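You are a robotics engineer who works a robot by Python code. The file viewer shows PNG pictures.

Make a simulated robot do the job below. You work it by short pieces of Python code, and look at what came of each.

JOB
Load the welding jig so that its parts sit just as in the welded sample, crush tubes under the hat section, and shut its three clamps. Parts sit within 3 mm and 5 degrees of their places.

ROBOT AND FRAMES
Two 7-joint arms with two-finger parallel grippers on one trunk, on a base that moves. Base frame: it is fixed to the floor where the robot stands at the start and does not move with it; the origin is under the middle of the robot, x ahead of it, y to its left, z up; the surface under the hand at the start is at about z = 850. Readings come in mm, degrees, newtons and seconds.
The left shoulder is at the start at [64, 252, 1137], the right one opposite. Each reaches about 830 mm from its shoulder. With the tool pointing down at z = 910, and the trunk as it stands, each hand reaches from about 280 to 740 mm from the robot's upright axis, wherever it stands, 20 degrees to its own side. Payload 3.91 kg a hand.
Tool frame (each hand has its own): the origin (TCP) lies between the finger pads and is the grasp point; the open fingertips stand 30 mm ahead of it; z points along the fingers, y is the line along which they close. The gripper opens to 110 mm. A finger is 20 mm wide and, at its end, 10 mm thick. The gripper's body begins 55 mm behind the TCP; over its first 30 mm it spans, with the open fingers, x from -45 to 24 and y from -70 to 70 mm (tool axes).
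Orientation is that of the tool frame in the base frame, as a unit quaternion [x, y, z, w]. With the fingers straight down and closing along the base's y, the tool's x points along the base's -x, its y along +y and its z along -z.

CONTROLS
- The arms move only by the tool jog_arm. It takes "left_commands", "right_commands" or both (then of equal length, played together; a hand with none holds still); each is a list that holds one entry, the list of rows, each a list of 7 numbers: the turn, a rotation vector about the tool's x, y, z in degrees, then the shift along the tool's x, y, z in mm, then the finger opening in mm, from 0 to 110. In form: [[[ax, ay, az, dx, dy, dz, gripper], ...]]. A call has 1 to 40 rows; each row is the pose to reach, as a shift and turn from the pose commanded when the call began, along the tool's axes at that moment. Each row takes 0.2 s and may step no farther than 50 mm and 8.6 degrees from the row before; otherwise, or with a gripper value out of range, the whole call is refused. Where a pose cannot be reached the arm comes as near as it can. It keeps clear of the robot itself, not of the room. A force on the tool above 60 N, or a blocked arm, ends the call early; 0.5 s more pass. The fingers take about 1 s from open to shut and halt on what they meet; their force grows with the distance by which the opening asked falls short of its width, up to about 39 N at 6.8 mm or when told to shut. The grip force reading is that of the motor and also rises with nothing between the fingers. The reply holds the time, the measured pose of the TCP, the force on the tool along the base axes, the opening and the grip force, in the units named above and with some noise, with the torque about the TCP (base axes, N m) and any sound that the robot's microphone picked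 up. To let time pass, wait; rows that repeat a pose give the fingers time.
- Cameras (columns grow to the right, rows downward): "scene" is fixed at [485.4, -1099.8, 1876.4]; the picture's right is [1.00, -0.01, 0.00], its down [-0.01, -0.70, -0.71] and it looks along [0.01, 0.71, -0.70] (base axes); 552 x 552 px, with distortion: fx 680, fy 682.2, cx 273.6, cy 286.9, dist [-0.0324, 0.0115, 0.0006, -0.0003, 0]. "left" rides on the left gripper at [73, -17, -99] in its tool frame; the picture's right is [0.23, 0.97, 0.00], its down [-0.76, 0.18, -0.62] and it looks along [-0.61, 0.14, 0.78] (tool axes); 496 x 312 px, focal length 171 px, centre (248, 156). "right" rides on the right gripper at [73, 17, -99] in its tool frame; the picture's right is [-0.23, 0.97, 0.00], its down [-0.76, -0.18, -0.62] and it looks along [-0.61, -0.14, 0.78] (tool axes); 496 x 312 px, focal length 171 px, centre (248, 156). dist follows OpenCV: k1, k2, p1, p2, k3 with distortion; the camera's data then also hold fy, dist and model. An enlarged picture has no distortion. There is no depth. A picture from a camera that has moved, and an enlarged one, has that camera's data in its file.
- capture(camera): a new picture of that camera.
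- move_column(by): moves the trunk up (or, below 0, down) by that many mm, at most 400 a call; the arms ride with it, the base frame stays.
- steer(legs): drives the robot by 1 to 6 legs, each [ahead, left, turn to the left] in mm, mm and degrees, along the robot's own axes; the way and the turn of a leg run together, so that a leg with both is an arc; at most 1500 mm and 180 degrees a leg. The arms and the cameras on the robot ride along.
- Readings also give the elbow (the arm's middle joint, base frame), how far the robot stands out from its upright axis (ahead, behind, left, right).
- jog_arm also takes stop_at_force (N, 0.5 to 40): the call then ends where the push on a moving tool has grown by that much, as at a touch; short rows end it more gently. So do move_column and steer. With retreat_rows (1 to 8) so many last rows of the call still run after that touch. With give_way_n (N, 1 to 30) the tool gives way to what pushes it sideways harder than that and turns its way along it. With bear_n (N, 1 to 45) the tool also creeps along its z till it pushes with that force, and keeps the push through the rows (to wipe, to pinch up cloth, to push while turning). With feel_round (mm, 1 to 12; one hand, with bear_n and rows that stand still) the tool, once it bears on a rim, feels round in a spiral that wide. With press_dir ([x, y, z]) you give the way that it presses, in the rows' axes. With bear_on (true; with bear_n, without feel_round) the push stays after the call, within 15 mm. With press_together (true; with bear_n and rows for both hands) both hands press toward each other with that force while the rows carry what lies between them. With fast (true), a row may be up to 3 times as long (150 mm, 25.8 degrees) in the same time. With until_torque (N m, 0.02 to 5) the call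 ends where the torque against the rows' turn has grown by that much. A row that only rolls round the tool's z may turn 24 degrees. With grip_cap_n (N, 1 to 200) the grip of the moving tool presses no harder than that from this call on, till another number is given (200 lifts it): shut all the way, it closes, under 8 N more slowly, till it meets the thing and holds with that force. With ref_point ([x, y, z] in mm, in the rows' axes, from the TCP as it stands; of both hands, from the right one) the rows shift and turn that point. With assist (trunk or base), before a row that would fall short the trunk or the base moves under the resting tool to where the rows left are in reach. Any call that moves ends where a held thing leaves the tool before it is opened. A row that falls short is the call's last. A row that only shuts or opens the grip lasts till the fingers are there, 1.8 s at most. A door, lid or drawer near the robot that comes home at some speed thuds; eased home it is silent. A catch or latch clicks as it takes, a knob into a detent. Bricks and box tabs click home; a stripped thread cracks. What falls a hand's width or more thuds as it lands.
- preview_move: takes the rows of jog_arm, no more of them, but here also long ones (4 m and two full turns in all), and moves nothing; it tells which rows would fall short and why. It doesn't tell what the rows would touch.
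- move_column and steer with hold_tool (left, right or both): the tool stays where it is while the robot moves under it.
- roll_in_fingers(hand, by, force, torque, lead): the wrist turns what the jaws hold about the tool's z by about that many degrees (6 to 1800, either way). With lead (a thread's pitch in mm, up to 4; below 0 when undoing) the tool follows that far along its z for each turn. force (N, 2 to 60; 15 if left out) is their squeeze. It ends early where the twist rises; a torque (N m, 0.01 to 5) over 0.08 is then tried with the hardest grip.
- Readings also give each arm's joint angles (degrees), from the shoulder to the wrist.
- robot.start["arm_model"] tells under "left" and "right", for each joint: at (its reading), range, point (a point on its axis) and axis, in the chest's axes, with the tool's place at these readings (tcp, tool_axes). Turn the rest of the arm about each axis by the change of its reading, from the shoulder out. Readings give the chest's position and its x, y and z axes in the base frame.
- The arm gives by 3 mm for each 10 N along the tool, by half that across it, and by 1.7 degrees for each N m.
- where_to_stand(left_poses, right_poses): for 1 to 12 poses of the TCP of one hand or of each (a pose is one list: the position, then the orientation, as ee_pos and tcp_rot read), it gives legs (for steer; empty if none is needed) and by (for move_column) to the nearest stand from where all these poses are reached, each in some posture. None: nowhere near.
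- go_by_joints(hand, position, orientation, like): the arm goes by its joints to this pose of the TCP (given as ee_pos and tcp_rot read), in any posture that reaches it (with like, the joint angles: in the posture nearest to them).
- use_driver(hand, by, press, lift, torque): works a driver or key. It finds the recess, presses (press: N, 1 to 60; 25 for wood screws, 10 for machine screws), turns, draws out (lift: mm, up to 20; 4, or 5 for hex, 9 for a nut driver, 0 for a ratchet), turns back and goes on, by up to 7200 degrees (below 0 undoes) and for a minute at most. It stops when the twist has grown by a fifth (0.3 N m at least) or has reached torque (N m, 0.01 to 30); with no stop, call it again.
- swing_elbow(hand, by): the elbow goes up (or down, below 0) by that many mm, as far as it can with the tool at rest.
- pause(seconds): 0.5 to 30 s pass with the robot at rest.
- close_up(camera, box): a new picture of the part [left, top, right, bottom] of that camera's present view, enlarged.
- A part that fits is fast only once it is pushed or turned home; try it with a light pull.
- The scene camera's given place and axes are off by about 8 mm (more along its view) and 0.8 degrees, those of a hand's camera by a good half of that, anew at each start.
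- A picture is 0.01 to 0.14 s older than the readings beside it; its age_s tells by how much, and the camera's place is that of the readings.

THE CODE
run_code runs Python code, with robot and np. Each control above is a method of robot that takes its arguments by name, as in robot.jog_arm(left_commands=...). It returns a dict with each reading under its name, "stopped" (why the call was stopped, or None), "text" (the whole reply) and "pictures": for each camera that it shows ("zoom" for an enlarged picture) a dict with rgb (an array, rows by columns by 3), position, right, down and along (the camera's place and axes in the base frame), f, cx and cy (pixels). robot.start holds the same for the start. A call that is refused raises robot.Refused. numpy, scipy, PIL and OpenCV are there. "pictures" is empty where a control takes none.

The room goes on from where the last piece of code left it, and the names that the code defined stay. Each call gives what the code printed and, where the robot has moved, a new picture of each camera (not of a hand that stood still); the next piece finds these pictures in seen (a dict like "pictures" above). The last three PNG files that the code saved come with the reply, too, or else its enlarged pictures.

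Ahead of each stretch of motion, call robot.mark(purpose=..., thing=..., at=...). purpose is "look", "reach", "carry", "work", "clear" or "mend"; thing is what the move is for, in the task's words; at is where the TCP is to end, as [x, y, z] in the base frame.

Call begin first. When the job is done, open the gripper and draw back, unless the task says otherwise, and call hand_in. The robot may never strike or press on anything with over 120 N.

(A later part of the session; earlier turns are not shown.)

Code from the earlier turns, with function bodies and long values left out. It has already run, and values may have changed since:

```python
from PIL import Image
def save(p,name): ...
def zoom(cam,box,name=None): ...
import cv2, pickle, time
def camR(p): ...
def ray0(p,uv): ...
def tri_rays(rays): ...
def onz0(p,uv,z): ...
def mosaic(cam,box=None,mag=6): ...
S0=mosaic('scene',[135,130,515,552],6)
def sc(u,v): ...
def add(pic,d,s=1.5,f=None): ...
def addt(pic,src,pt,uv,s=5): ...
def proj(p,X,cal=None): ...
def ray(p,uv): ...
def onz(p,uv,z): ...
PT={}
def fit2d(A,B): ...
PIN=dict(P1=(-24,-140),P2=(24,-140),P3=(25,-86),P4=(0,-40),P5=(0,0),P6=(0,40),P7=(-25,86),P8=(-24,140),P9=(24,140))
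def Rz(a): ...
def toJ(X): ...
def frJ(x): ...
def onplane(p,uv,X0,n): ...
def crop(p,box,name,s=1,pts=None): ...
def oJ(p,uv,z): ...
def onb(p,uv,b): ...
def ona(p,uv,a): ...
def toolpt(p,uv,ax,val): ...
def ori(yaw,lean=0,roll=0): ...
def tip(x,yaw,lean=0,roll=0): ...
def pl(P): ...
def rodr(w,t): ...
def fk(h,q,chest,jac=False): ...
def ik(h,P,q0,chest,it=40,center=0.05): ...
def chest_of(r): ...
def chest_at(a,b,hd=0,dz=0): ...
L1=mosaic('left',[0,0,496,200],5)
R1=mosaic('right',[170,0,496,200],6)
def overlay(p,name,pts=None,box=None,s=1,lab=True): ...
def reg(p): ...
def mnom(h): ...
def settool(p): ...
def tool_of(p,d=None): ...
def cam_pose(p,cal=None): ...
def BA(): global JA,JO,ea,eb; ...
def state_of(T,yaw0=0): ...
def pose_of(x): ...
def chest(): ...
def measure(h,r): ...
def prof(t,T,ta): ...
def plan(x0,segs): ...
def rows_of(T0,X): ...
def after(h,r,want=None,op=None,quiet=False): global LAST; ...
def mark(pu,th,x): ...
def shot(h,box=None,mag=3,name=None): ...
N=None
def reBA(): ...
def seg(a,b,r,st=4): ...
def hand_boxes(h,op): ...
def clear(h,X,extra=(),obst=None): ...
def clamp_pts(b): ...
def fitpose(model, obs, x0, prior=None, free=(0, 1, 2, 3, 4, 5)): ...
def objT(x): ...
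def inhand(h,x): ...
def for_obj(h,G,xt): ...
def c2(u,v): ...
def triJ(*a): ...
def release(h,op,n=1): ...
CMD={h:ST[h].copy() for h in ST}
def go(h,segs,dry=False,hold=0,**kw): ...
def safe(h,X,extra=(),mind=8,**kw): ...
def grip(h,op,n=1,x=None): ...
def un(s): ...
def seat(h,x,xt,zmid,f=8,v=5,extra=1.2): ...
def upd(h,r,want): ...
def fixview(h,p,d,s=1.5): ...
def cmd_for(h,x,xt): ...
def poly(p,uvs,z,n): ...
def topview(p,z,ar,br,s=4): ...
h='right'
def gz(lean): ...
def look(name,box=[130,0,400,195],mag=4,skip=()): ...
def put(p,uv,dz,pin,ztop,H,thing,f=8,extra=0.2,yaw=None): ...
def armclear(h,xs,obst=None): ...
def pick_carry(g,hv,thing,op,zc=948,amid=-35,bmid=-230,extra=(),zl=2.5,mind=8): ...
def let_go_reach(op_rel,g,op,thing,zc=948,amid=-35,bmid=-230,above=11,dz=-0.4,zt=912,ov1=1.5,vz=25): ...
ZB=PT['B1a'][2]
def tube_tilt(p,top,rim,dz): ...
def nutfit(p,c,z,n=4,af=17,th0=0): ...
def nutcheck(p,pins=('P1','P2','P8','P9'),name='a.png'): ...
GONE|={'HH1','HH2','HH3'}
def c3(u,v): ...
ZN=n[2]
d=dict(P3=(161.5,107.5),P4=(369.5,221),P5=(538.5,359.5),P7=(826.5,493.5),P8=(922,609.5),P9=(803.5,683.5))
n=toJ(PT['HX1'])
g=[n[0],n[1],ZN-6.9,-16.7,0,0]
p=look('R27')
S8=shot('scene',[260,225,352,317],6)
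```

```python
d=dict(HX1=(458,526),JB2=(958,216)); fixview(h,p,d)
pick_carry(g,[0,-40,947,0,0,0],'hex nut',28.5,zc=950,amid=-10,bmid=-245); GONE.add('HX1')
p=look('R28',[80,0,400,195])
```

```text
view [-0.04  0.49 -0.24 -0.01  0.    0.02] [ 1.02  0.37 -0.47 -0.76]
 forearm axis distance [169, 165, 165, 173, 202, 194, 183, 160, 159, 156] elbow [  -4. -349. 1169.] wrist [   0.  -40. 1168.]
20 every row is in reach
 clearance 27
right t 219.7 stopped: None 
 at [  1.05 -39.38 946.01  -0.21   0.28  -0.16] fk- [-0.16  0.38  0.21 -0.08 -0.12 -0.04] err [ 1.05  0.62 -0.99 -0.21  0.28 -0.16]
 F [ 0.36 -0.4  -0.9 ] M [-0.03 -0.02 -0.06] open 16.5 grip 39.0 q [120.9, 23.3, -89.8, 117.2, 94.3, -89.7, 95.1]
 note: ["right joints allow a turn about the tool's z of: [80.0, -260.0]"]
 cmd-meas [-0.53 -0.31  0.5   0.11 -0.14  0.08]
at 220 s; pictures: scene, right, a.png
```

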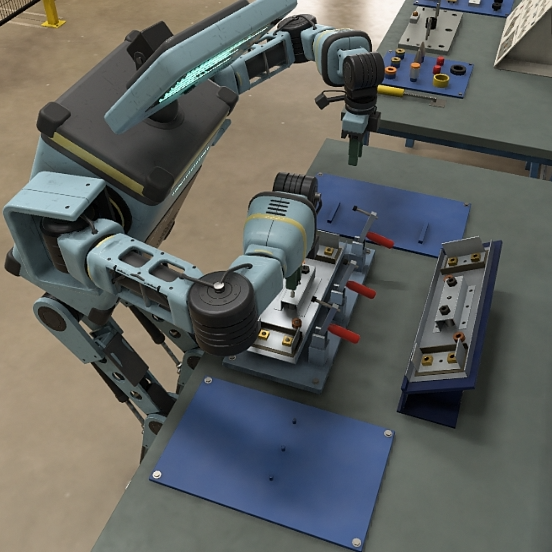

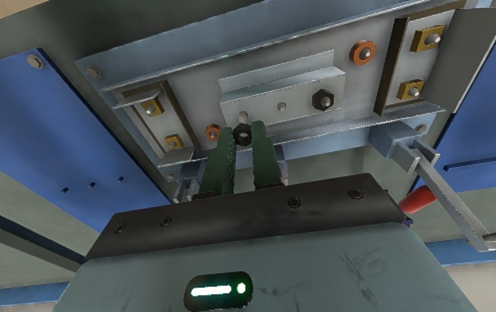

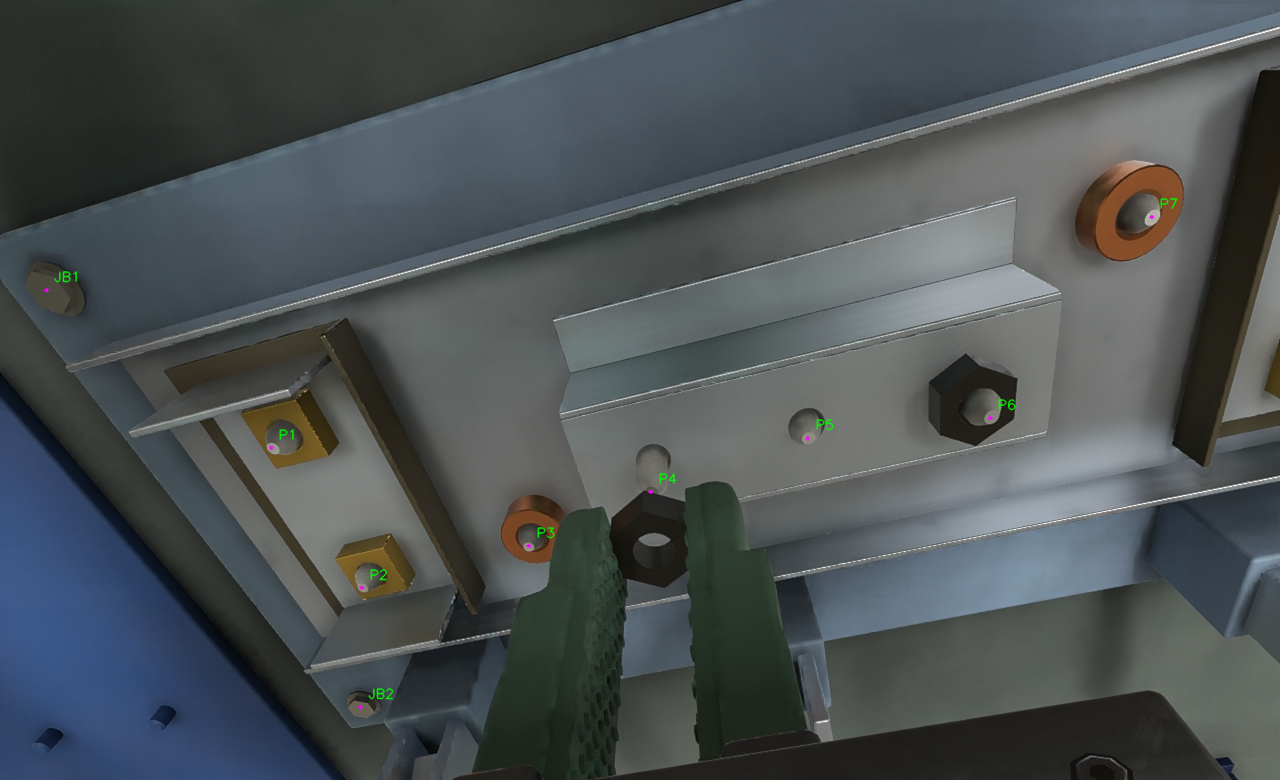

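```python
d=dict(P3=(529,546),P6=(990.5,416.5),P5=(807.5,438),P7=(1152,216.5),P1=(272.5,448),P2=(362,588)); add('R28',d,1.2); fixview(h,p,d)
put(p,(655,551),ZN-g[2],'P4',ZB+32+9,9,'hex nut',yaw=0,extra=0.4)
p=shot('right',[200,70,340,190],6); overlay(p,'a.png',{n:PT[n] for n in PIN},s=1)
def sideview(p,b,ar,zr,s=6):
    A,Zz=np.meshgrid(np.arange(ar[0],ar[1],1/s),np.arange(zr[1],zr[0],-1/s)); uv=proj(p,frJ(np.stack([A,np.full_like(A,b),Zz],-1))).astype(np.float32)
    im=cv2.remap(p['rgb'],uv[...,0],uv[...,1],cv2.INTER_CUBIC)
    for a_ in range(ar[0],ar[1],10):
        im[::6,(a_-ar[0])*s]=(0,255,255); cv2.putText(im,str(a_),((a_-ar[0])*s+2,12),0,.4,(255,255,0),1)
    for z_ in range(zr[1],zr[0],-10):
        im[(zr[1]-z_)*s,::6]=(0,255,255); cv2.putText(im,str(z_),(2,(zr[1]-z_)*s-2),0,.4,(255,255,0),1)
    return im
Image.fromarray(sideview(S0,-140,(40,190),(880,1050))).save('b.png')
print('cheek',triJ((R1,(1638,607)),(L1,(1630,412))),triJ((R1,(1607,658)),(L1,(1597,485))))
for b_,o in [(140,[(S0,sc(1049,376)),(L1,(1811,506)),(R1,(1899,684))]),(0,[(S0,sc(1005,631)),(L1,(1137,443)),(R1,(1346,824))]),(1,[(S0,sc(1044,633)),(L1,(1126,511)),(R1,(1341,861))]),(2,[(S0,sc(1131,785)),(L1,(1126,553)),(R1,(1207,848))])]: print(b_,triJ(*o))
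```

```text
view [-0.14 -0.12  0.05  0.01  0.01 -0.03] [-0.   -0.33  0.01  0.78  0.31  0.   -0.11  0.03 -0.48 -0.33 -0.05 -0.43]
 part [  1.04 -39.19 952.96] pin [ -0.03 -40.02 927.68] off tip [0.08 0.35 6.9 ]
 to [ -0.11 -40.37 913.15  -0.     0.27  -0.16]
right t 221.8 stopped: None 
 at [ -0.54 -40.95 913.49   0.27   0.24  -0.11] fk- [ 0.29  0.94  0.2   0.02 -0.07  0.01] err [-0.44 -0.58  0.34  0.27 -0.03  0.05]
 F [ 0.16 -0.15 -0.4 ] M [0.05 0.02 0.01] open 16.5 grip 38.7 q [117.7, 23.4, -92.4, 117.7, 89.9, -87.7, 94.9]
 note: ["right joints allow a turn about the tool's z of: [70.0, -260.0]"]
 cmd-meas [ 0.22  0.29 -0.17 -0.13  0.02 -0.02]
cheek (array([ 75.15, 126.72, 944.  ]), array([0.8, 0.8])) (array([ 99.45, 129.88, 939.37]), array([0.6, 0.6]))
140 (array([  72.25,  138.88, 1024.05]), array([0.3, 0.2, 0.1]))
0 (array([  97.29,  -18.31, 1016.79]), array([0.3, 0.1, 0.3]))
1 (array([ 112.61,  -17.84, 1019.93]), array([0.3, 0.3, 0.5]))
2 (array([155.16, -18.03, 949.33]), array([0.4, 0.5, 0.5]))
at 222 s; pictures: scene, right, a.png, b.png
```

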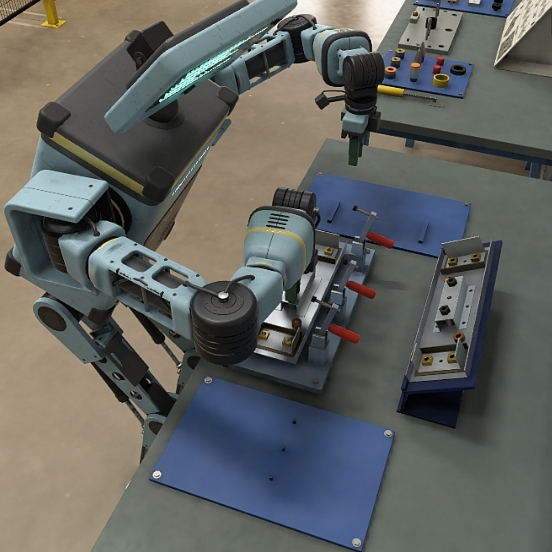

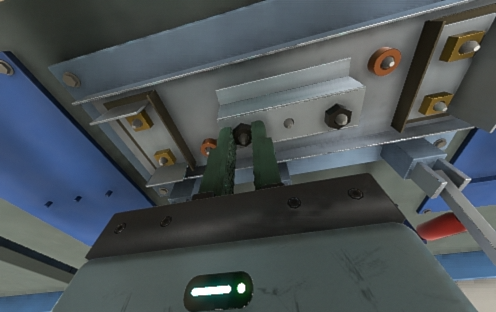

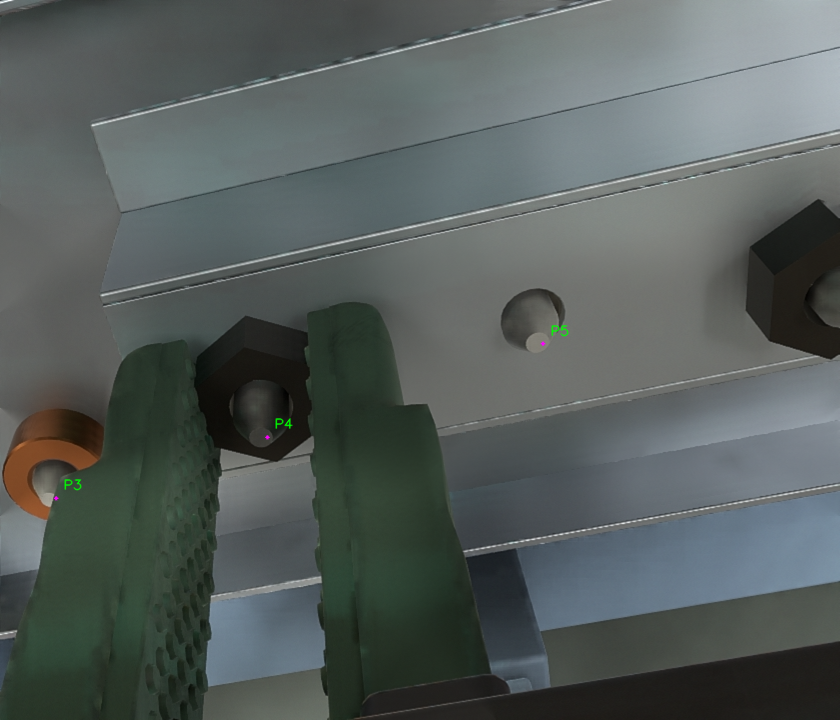

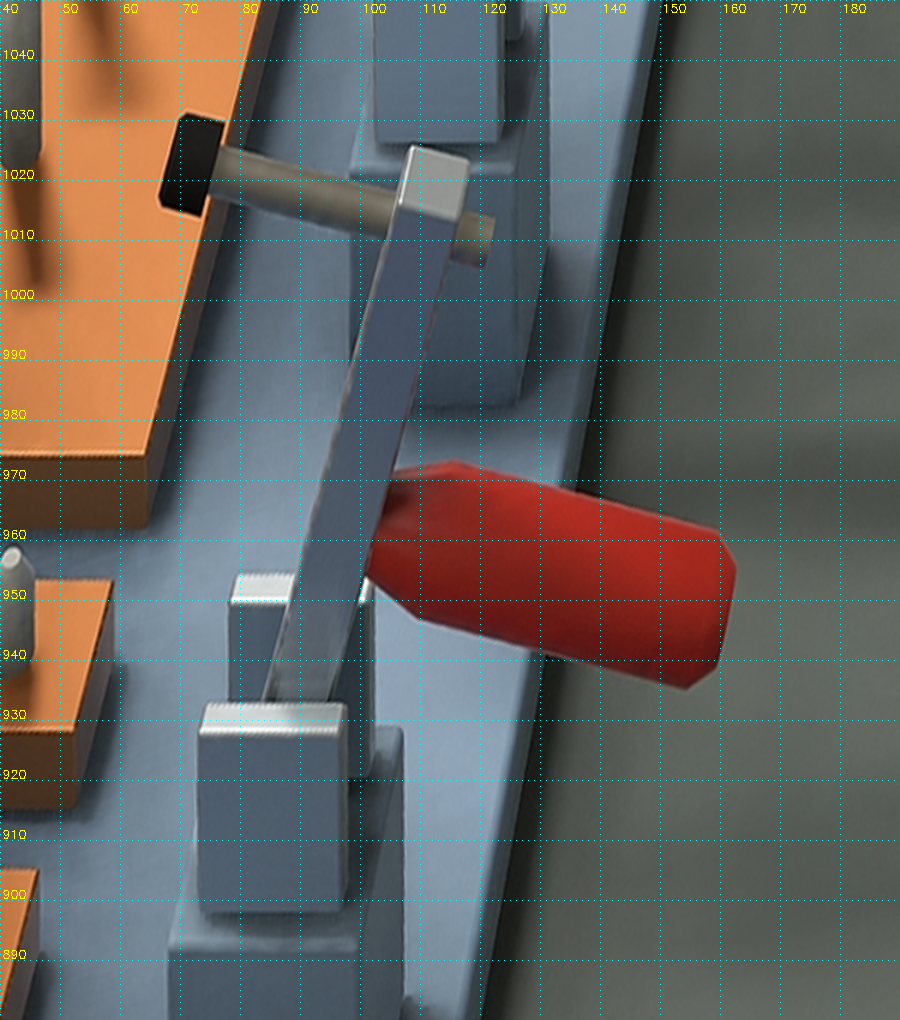

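```python
PIV=np.array([88,929.]); GP0=np.array([146.5,951.0])
def rot2(v,a): a=np.radians(a); return np.array([v[0]*np.cos(a)-v[1]*np.sin(a),v[0]*np.sin(a)+v[1]*np.cos(a)])
def clamp_state(b,phi,lean,gp0=GP0):
    gp=PIV+rot2(gp0-PIV,phi); l=np.radians(lean)
    return [gp[0]+12*np.sin(l),b,gp[1]-12*np.cos(l),0,lean,0]
def clamp_pts(b,phi=0,handle=True):
    def P3(a,z): v=PIV+rot2(np.array([a,z])-PIV,phi); return [v[0],b,v[1]]
    L=[seg(P3(72,1023) if abs(b)>50 else P3(97,1017),P3(119,1010),8),seg(P3(88,929),P3(112,1017),8)]
    if handle: L.append(seg(P3(102,962),P3(154,949),10))
    for a_ in (76,102):
        for b_ in (-13,0,13): L.append(seg([a_,b+b_,863],[a_,b+b_,939],3))
    return np.vstack(L)
OBST=np.vstack([clamp_pts(-140),clamp_pts(-18,0,False),clamp_pts(140)])
g=clamp_state(-18,0,-15); print(np.array(g))
X=grip(h,26,1,CMD[h]+[0,0,-.3,0,0,0,0])
X+=plan(X[-1],[dict(x=[N,N,1048,N,N,N,N],v=36),dict(x=[g[0]+12,g[1],N,0,-10,0,N],ov=2.4,v=36),dict(x=g+[N],ov=2.2,v=26,ta=2.5)])
for x in X[3:]: x[6]=36
print(clear(h,X)); armclear(h,X); go(h,X,dry=2)
```

```text
[143.39 -18.   939.41   0.   -15.     0.  ]
[44, 44, 44, 48, 68, 78, 63, 36, 23, 24, 28, 29, 20, 21, 22, 22, 20]
 forearm axis distance [128, 130, 146, 172, 199, 222, 225, 218, 212, 207, 202, 189, 171, 153, 135, 124, 121] elbow [  12. -262. 1148.] wrist [ 200.  -18. 1152.]
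[[  -0.3  -40.7  913.     0.1    0.3   -0.1   26. ]
 [  -0.3  -40.7  916.8    0.1    0.3   -0.1   26. ]
 [  -0.3  -40.7  937.5    0.1    0.3   -0.1   26. ]
 [  -0.3  -40.7  970.8    0.1    0.3   -0.1   36. ]
 [  -0.3  -40.7 1005.     0.1    0.3   -0.1   36. ]
 [   3.   -40.2 1034.8    0.1    0.    -0.1   36. ]
 [  22.6  -37.3 1047.3    0.1   -1.3   -0.1   36. ]
 [  55.3  -32.6 1048.     0.1   -3.4   -0.1   36. ]
 [  89.2  -27.6 1048.     0.1   -5.6   -0.1   36. ]
 [ 122.9  -22.7 1048.     0.    -7.9   -0.    36. ]
 [ 147.7  -19.1 1044.9    0.    -9.7   -0.    36. ]
 [ 153.3  -18.  1029.5    0.   -10.8   -0.    36. ]
 [ 150.7  -18.  1005.5    0.   -12.     0.    36. ]
 [ 148.   -18.   980.9    0.   -13.1    0.    36. ]
 [ 145.3  -18.   957.     0.   -14.2    0.    36. ]
 [ 143.7  -18.   942.1    0.   -14.9    0.    36. ]
 [ 143.4  -18.   939.4    0.   -15.     0.    36. ]]
17 every row is in reach
at 222 s; pictures: scene
```

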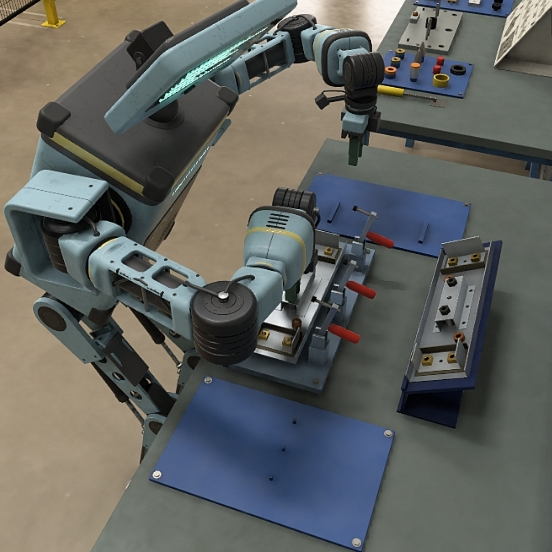

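```python
mark('reach','middle clamp',g); safe(h,X)
p=shot('right',[110,0,400,200],4); overlay(p,'a.png',dict(g=frJ([GP0[0],-18,GP0[1]]),e=frJ([160,-18,947.5])))
S8=shot('scene',[245,200,405,380],6); overlay(S8,'b.png',{},s=1)
```

```text
17 every row is in reach
 clearance 20
right t 225.9 stopped: None 
 at [144.66 -17.84 939.51   0.03 -15.1    0.23] fk- [ 0.09 -0.08 -2.5   0.   -0.17 -0.11] err [ 1.26  0.16  0.11  0.03 -0.1   0.23]
 F [-0.82 -0.09 -0.1 ] M [ 0.01  0.03 -0.01] open 36.4 grip 0.1 q [116.7, 7.9, -88.6, 64.4, 102.5, -99.6, 58.6]
 note: ["right joints allow a turn about the tool's z of: [130.0, -230.0]"]
 cmd-meas [-0.63 -0.08 -0.05 -0.02  0.05 -0.11]
at 226 s; pictures: scene, right, a.png, b.png
```

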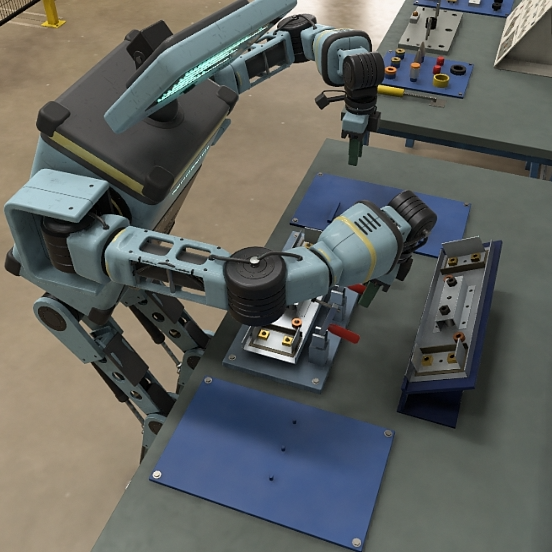

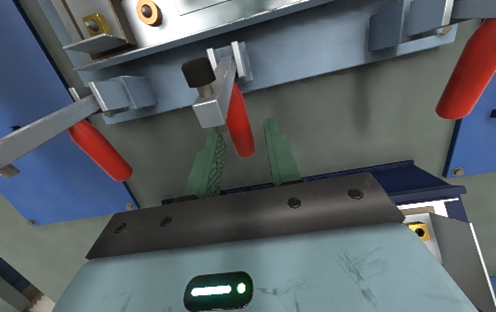

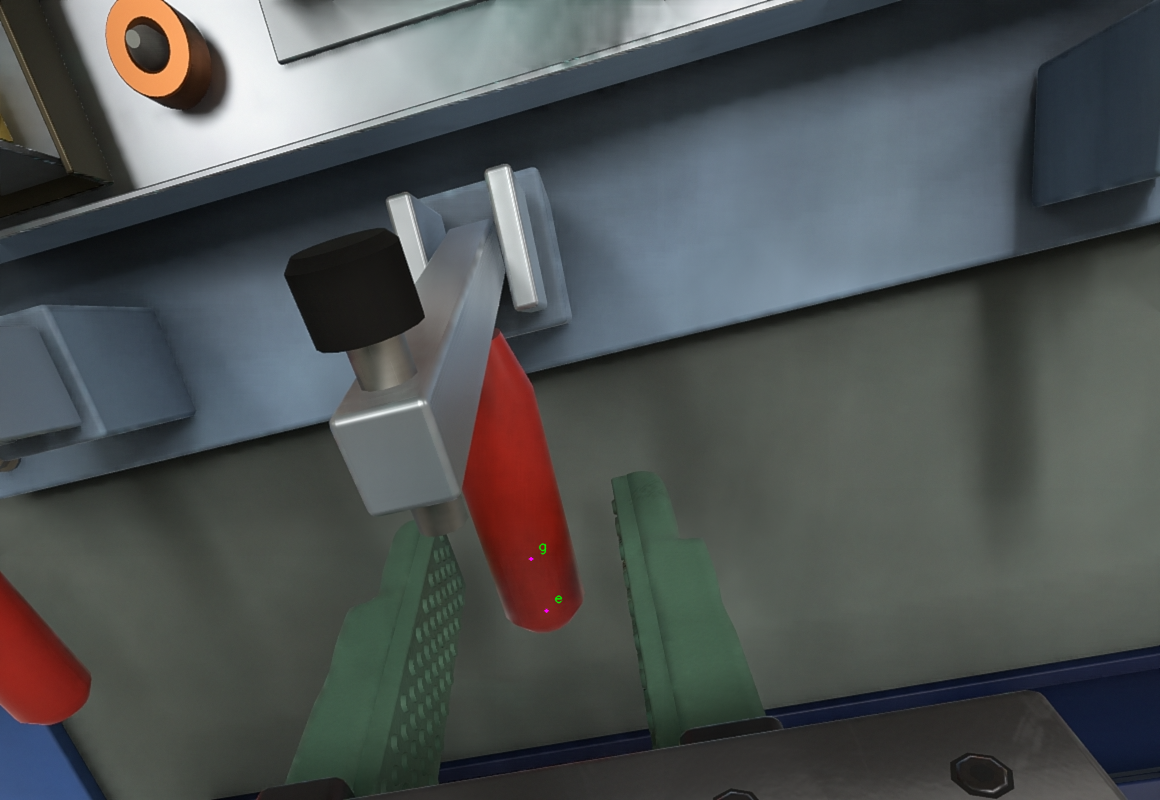

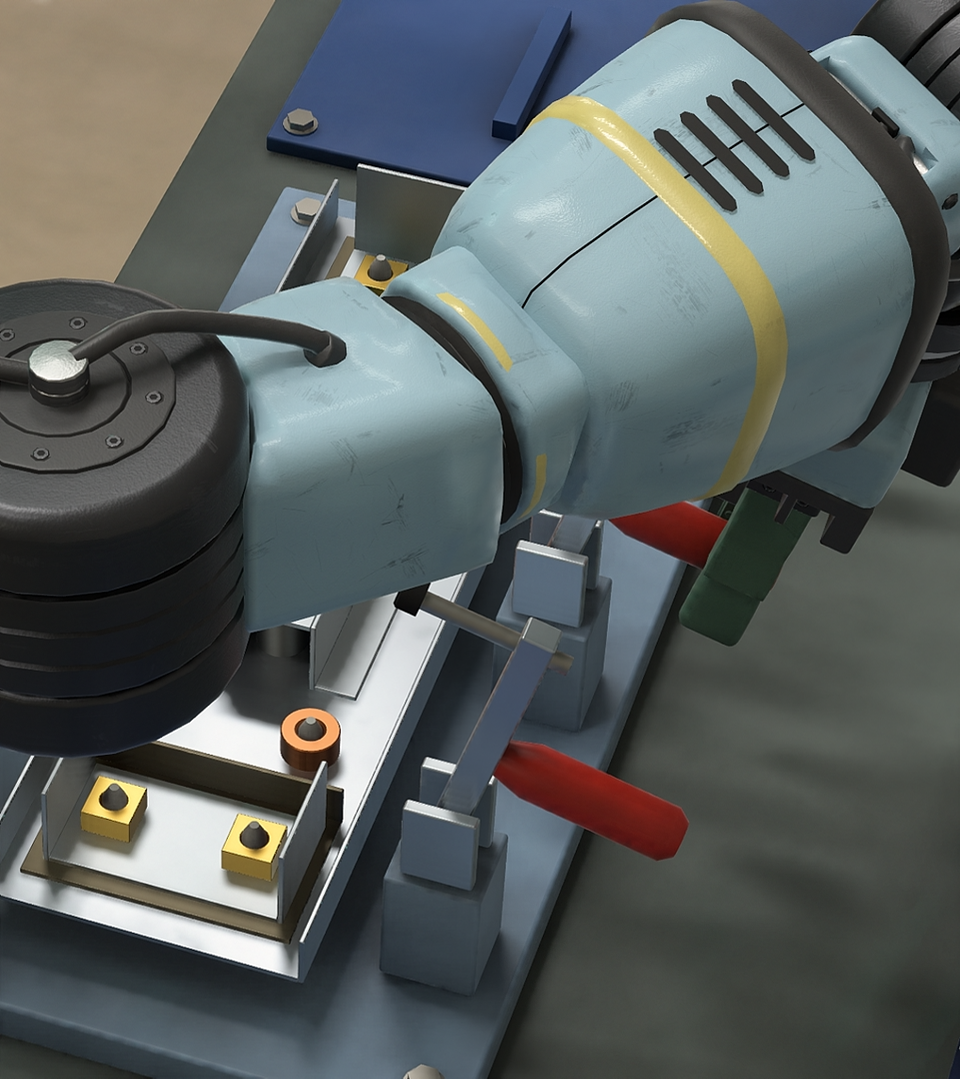

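```python
def arc(b,p0,p1,l0,l1,n,ta=2.0,op=0):
    return [np.r_[clamp_state(b,p0+(p1-p0)*s,l0+(l1-l0)*s),op] for s in [prof(i+1,n,ta) for i in range(n)]]
X=grip(h,0,2,g)+arc(-18,0,85,-15,16,14)
print(go(h,X+arc(-18,85,106,16,34,5),dry=True))
mark('work','middle clamp',clamp_state(-18,105,33))
r=go(h,X,grip_cap_n=15,stop_at_force=25)
p=shot('right',[110,0,400,200],3); overlay(p,'a.png',{})
S8=shot('scene',[270,220,390,340],6); Image.fromarray(sideview(S8,-18,(-30,130),(890,1030))).save('b.png')
```

```text
21 every row is in reach
every row is in reach
right t 231.0 stopped: None 
 at [ 76.39 -18.84 979.55  -0.06  16.62   0.05] fk- [-0.37  0.86  1.33  0.12 -0.02  0.08] err [ 1.9  -0.84  1.89 -0.06  0.62  0.05]
 F [ 3.09 -1.41  4.1 ] M [ 0.05 -0.21  0.  ] open 17.8 grip 15.5 q [126.0, 19.3, -90.9, 111.4, 82.6, -89.8, 93.0]
 note: ["right joints allow a turn about the tool's z of: [80.0, -260.0]"]
 cmd-meas [-1.9   0.84 -1.89  0.06 -0.62 -0.05]
at 231 s; pictures: scene, right, a.png, b.png
```

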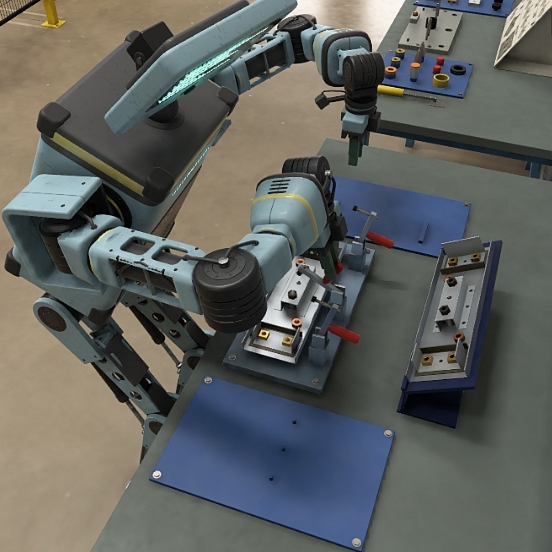

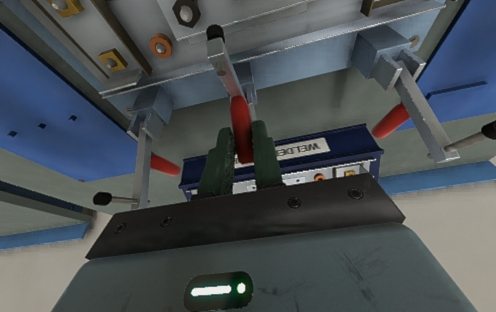

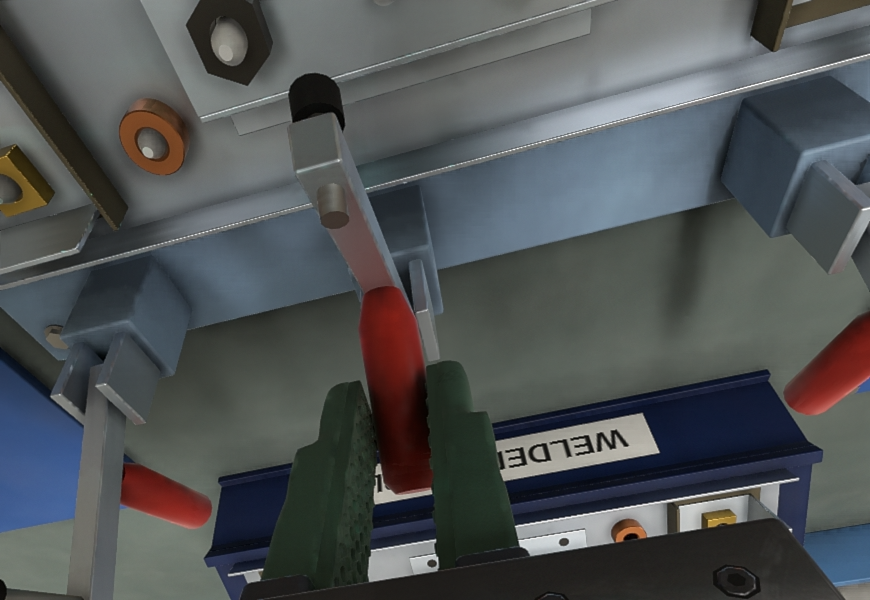

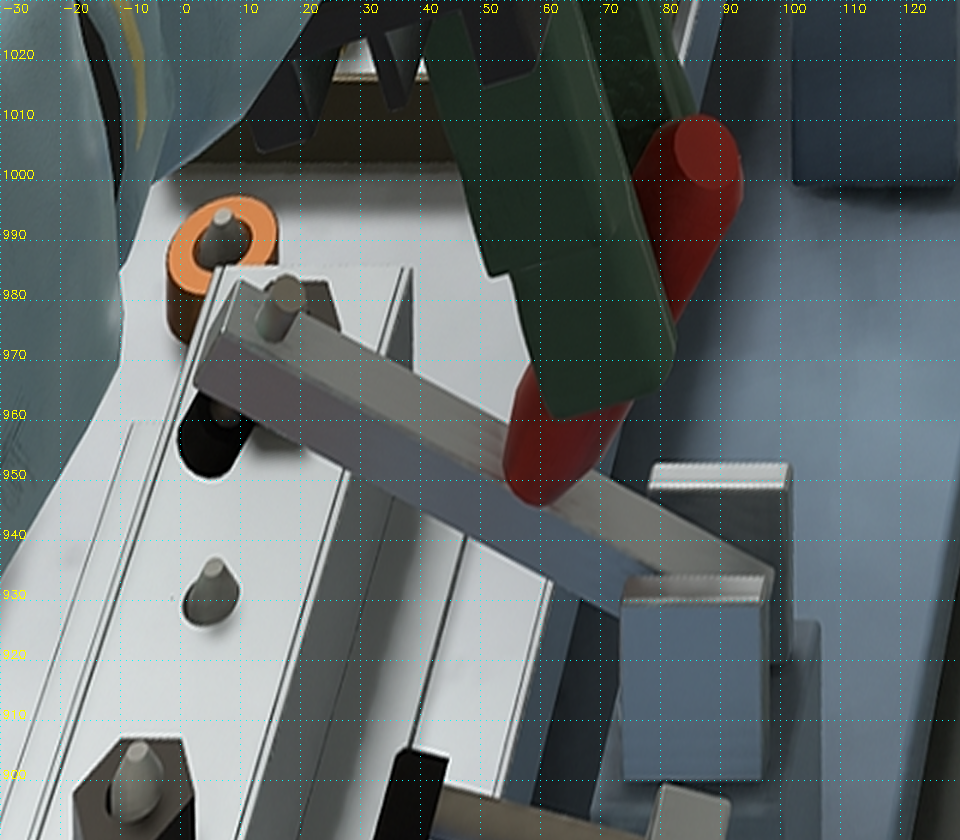

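```python
def rigid(x0,ang,n,ta=1.5,op=0):
    out=[]
    for i in range(n):
        a=ang*prof(i+1,n,ta); x=np.array(x0,float).copy(); v=PIV+rot2(x[[0,2]]-PIV,a); x[0],x[2]=v; x[4]+=a; x[6]=op; out.append(x)
    return out
x0=CMD[h]+[1,0,1,0,0,0,0]
X=rigid(x0,29,8); print(np.array(X).round(1)[-1]); t=go(h,X,dry=True); assert t.startswith('every')
r=go(h,X,grip_cap_n=200,stop_at_force=30)
p=shot('right',[110,0,400,200],3); overlay(p,'a.png',{})
S8=shot('scene',[270,220,390,340],6); Image.fromarray(sideview(S8,-18,(-30,130),(890,1030))).save('b.png')
```

```text
[ 53.  -18.  966.4   0.   45.    0.    0. ]
8 every row is in reach
chest moved [ 218.6   34.7 1143.9]
right t 233.4 stopped: None 
 at [ 54.38 -17.96 969.07  -0.25  45.24  -0.16] fk- [-0.77 -0.97 -0.25 -0.04 -0.17  0.08] err [ 1.39  0.04  2.71 -0.25  0.24 -0.16]
 F [ 1.76 -4.15  5.5 ] M [-0.13  0.07 -0.19] open 17.7 grip 39.4 q [129.9, 14.1, -102.4, 131.4, 53.9, -97.0, 119.6]
 note: ["right joints allow a turn about the tool's z of: [70.0, -200.0]", 'heard: click']
 cmd-meas [-1.39 -0.04 -2.71  0.25 -0.24  0.16]
at 233 s; pictures: scene, right, a.png, b.png
```

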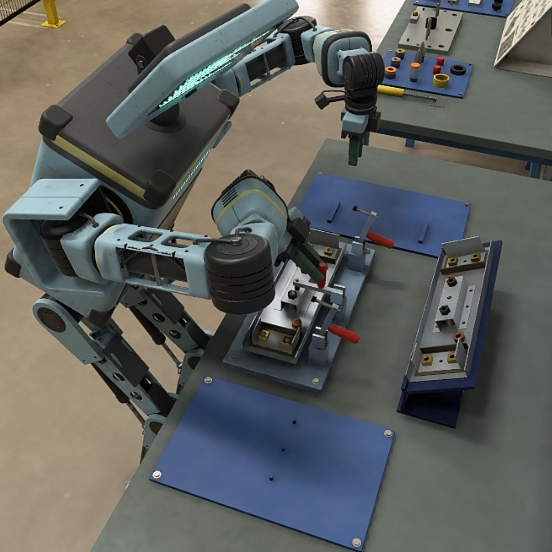

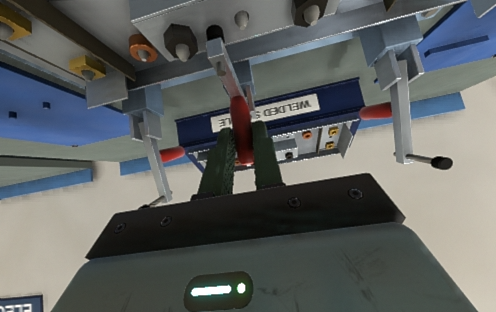

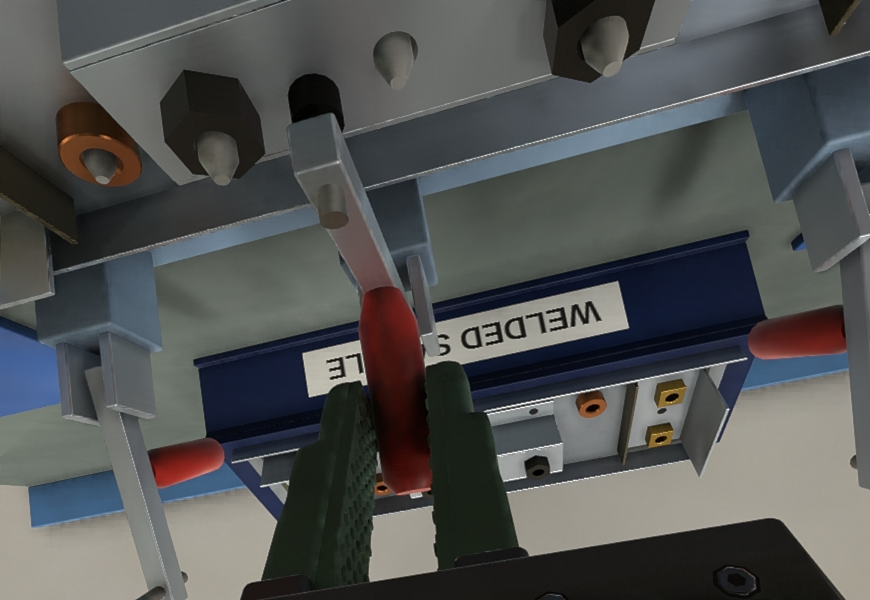

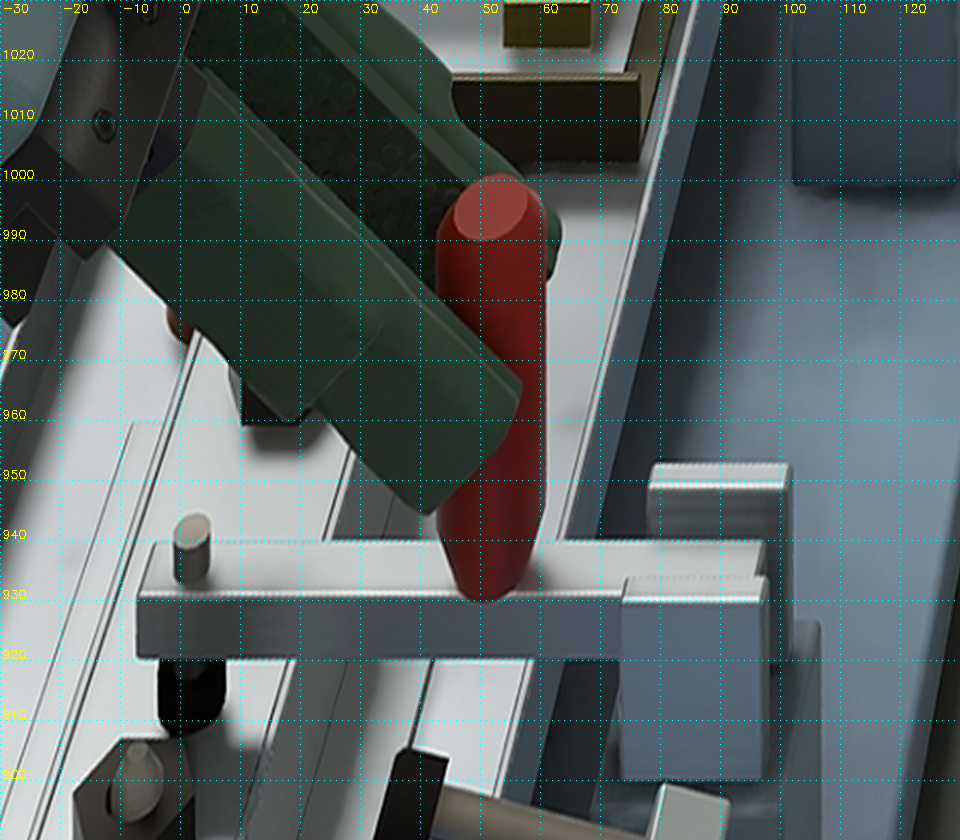

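```python
PIV=np.array([87.8,930.3])
def clamp_state(b,phi,lean,gp0=GP0,dep=15):
    gp=PIV+rot2(gp0-PIV,phi); l=np.radians(lean)
    return [gp[0]+dep*np.sin(l),b,gp[1]-dep*np.cos(l),0,lean,0]
OBST=np.vstack([clamp_pts(-140,0,False),clamp_pts(-18,105),clamp_pts(140)])
g=clamp_state(-140.3,0,-15)
X=grip(h,38,1,CMD[h]+[1,-.3,2,0,0,0,0])
X+=plan(X[-1],[dict(x=[42,N,1052,N,25,N,N],v=30),dict(x=[g[0]+12,g[1],N,0,-10,0,N],ov=2.2,v=36),dict(x=g+[N],ov=2.0,v=26,ta=2.5)])
print(clear(h,X)); assert armclear(h,X)>80
mark('reach','right clamp',g); safe(h,X,mind=1)
p=shot('right',[110,0,400,200],3); overlay(p,'a.png',dict(g=frJ([GP0[0],-140.3,GP0[1]]),e=frJ([160,-140.3,947.5])))
```

```text
[-4, 9, 9, 10, 28, 44, 49, 37, 28, 28, 35, 27, 20, 21, 22, 20, 18]
 forearm axis distance [178, 180, 193, 214, 232, 236, 230, 227, 228, 232, 230, 216, 195, 174, 153, 141, 139] elbow [  -8. -368. 1145.] wrist [ 200. -140. 1149.]
17 every row is in reach
 clearance -4
Traceback (most recent call last):
  File "code90", line 11, in <module>
    mark('reach','right clamp',g); safe(h,X,mind=1)
                                   ~~~~^^^^^^^^^^^^
  File "code31", line 24, in safe
    assert min(c)>=mind and t.startswith('every row'),(c,t)
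           ^^^^^^^^^^^^^^^^^^^^^^^^^^^^^^^^^^^^^^^^^^
AssertionError: ([-4, 9, 9, 10, 28, 44, 49, 37, 28, 28, 35, 27, 20, 21, 22, 20, 18], 'every row is in reach')
at 233 s; pictures: scene
```

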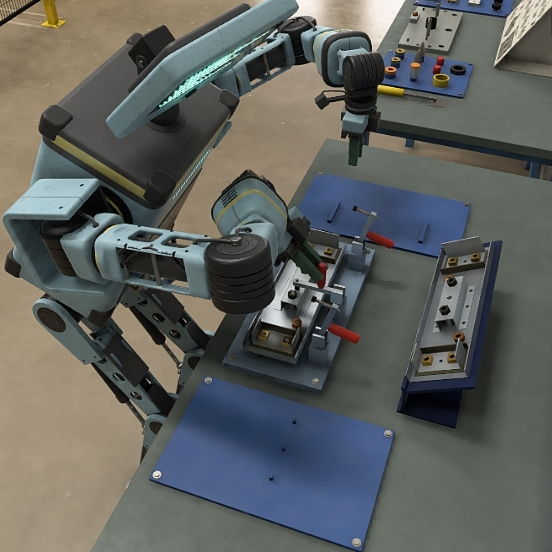

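```python
mark('reach','right clamp',g); go(h,X)
p=shot('right',[110,0,400,200],3); overlay(p,'a.png',dict(g=frJ([GP0[0],-140.3,GP0[1]]),e=frJ([160,-140.3,947.5])))
```

```text
right t 237.1 stopped: None 
 at [ 140.08 -139.47  934.44   -0.03  -14.69    0.  ] fk- [ 0.16  0.03 -0.04 -0.03 -0.13 -0.1 ] err [-2.53  0.83 -2.07 -0.03  0.31  0.  ]
 F [ 0.61 -0.2  -1.  ] M [-0.   -0.02 -0.01] open 37.5 grip 0.0 q [120.1, 27.1, -92.9, 80.0, 105.1, -97.7, 54.5]
 note: ["right joints allow a turn about the tool's z of: [120.0, -220.0]"]
 cmd-meas [ 1.27 -0.42  1.04  0.01 -0.15 -0.  ]
at 237 s; pictures: scene, right, a.png
```

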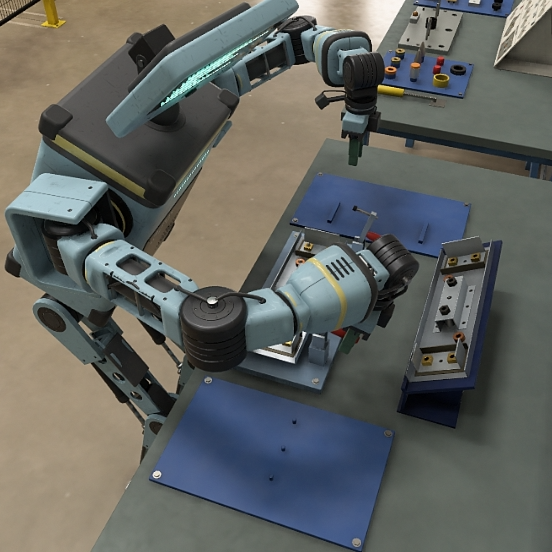

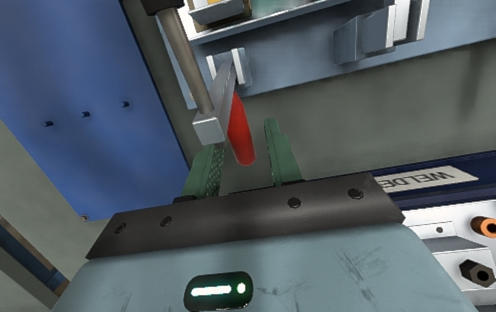

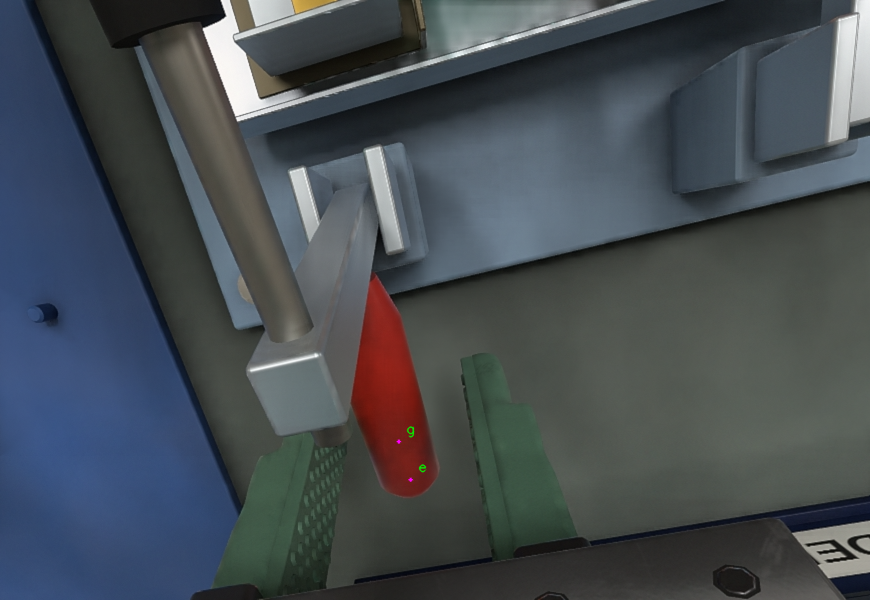

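```python
b_=-140.1
g=clamp_state(b_,0,-15)
X=grip(h,0,2,g)+arc(b_,0,90,-15,12,14)
t=go(h,X+rigid(X[-1],25,6),dry=True); assert t.startswith('every')
mark('work','right clamp',clamp_state(b_,110,36))
r=go(h,X,grip_cap_n=15,stop_at_force=25)
p=shot('right',[110,0,400,200],3); overlay(p,'a.png',{str(k_):frJ([(PIV+rot2(np.array([121,1010.])-PIV,k_))[0],b_,(PIV+rot2(np.array([121,1010.])-PIV,k_))[1]]) for k_ in (70,75,80,85,90)})
S8=shot('scene',[250,260,370,380],6); Image.fromarray(sideview(S8,b_,(-30,130),(870,1030),5)).save('b.png')
```

```text
22 every row is in reach
right t 242.2 stopped: None 
 at [  72.85 -140.51  978.39    0.32   12.63   -0.18] fk- [-0.04 -0.2  -0.14 -0.07 -0.12  0.04] err [ 2.63 -0.41  4.06  0.32  0.63 -0.18]
 F [2.29 2.45 3.4 ] M [-0.08 -0.2   0.15] open 17.8 grip 14.6 q [127.9, 40.9, -91.7, 121.2, 87.6, -88.3, 81.0]
 note: ["right joints allow a turn about the tool's z of: [90.0, -250.0]"]
 cmd-meas [-2.63  0.41 -4.06 -0.32 -0.63  0.18]
at 242 s; pictures: scene, right, a.png, b.png
```

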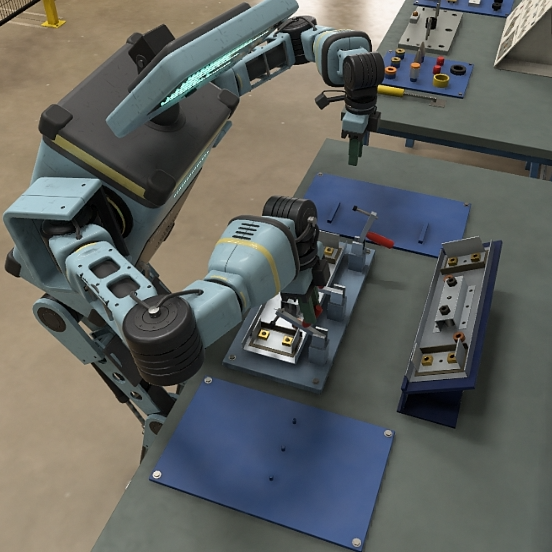

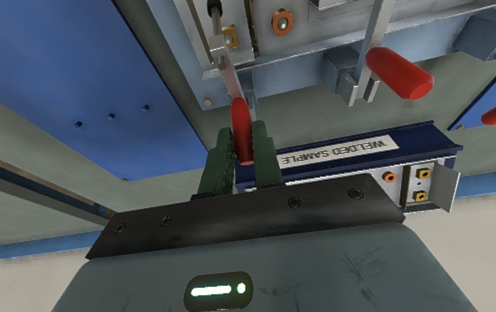

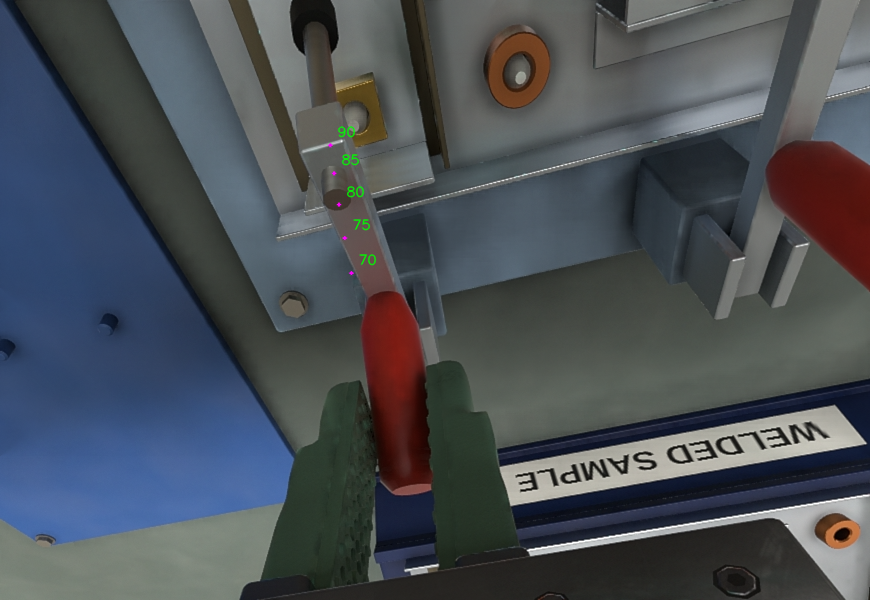

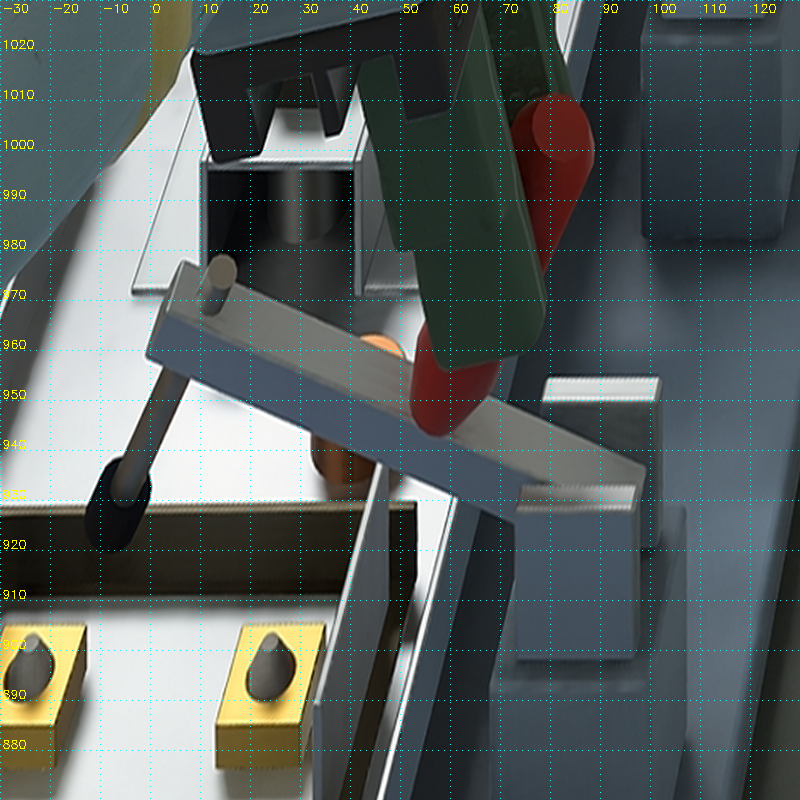

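```python
x0=CMD[h]+[1.6,0.3,2.8,0,0,0,0]
X=rigid(x0,25,7); t=go(h,X,dry=True); assert t.startswith('every')
r=go(h,X,grip_cap_n=200,stop_at_force=30)
p=shot('right',[110,0,400,200],3); overlay(p,'a.png',{})
S8=shot('scene',[250,260,370,380],6); Image.fromarray(sideview(S8,b_,(-30,130),(870,1030),5)).save('b.png')
```

```text
7 every row is in reach
right t 244.2 stopped: None 
 at [  54.71 -140.21  969.09   -0.01   36.79   -0.09] fk- [-0.46  0.14 -1.47 -0.03  0.01 -0.08] err [ 1.18 -0.41  3.1  -0.01 -0.21 -0.09]
 F [-1.62 -0.82  4.2 ] M [0.06 0.   0.03] open 17.4 grip 39.3 q [127.0, 42.2, -98.1, 141.9, 57.4, -90.4, 101.9]
 note: ["right joints allow a turn about the tool's z of: [90.0, -290.0]", 'heard: click']
 cmd-meas [-1.18  0.41 -3.1   0.01  0.21  0.09]
at 244 s; pictures: scene, right, a.png, b.png
```

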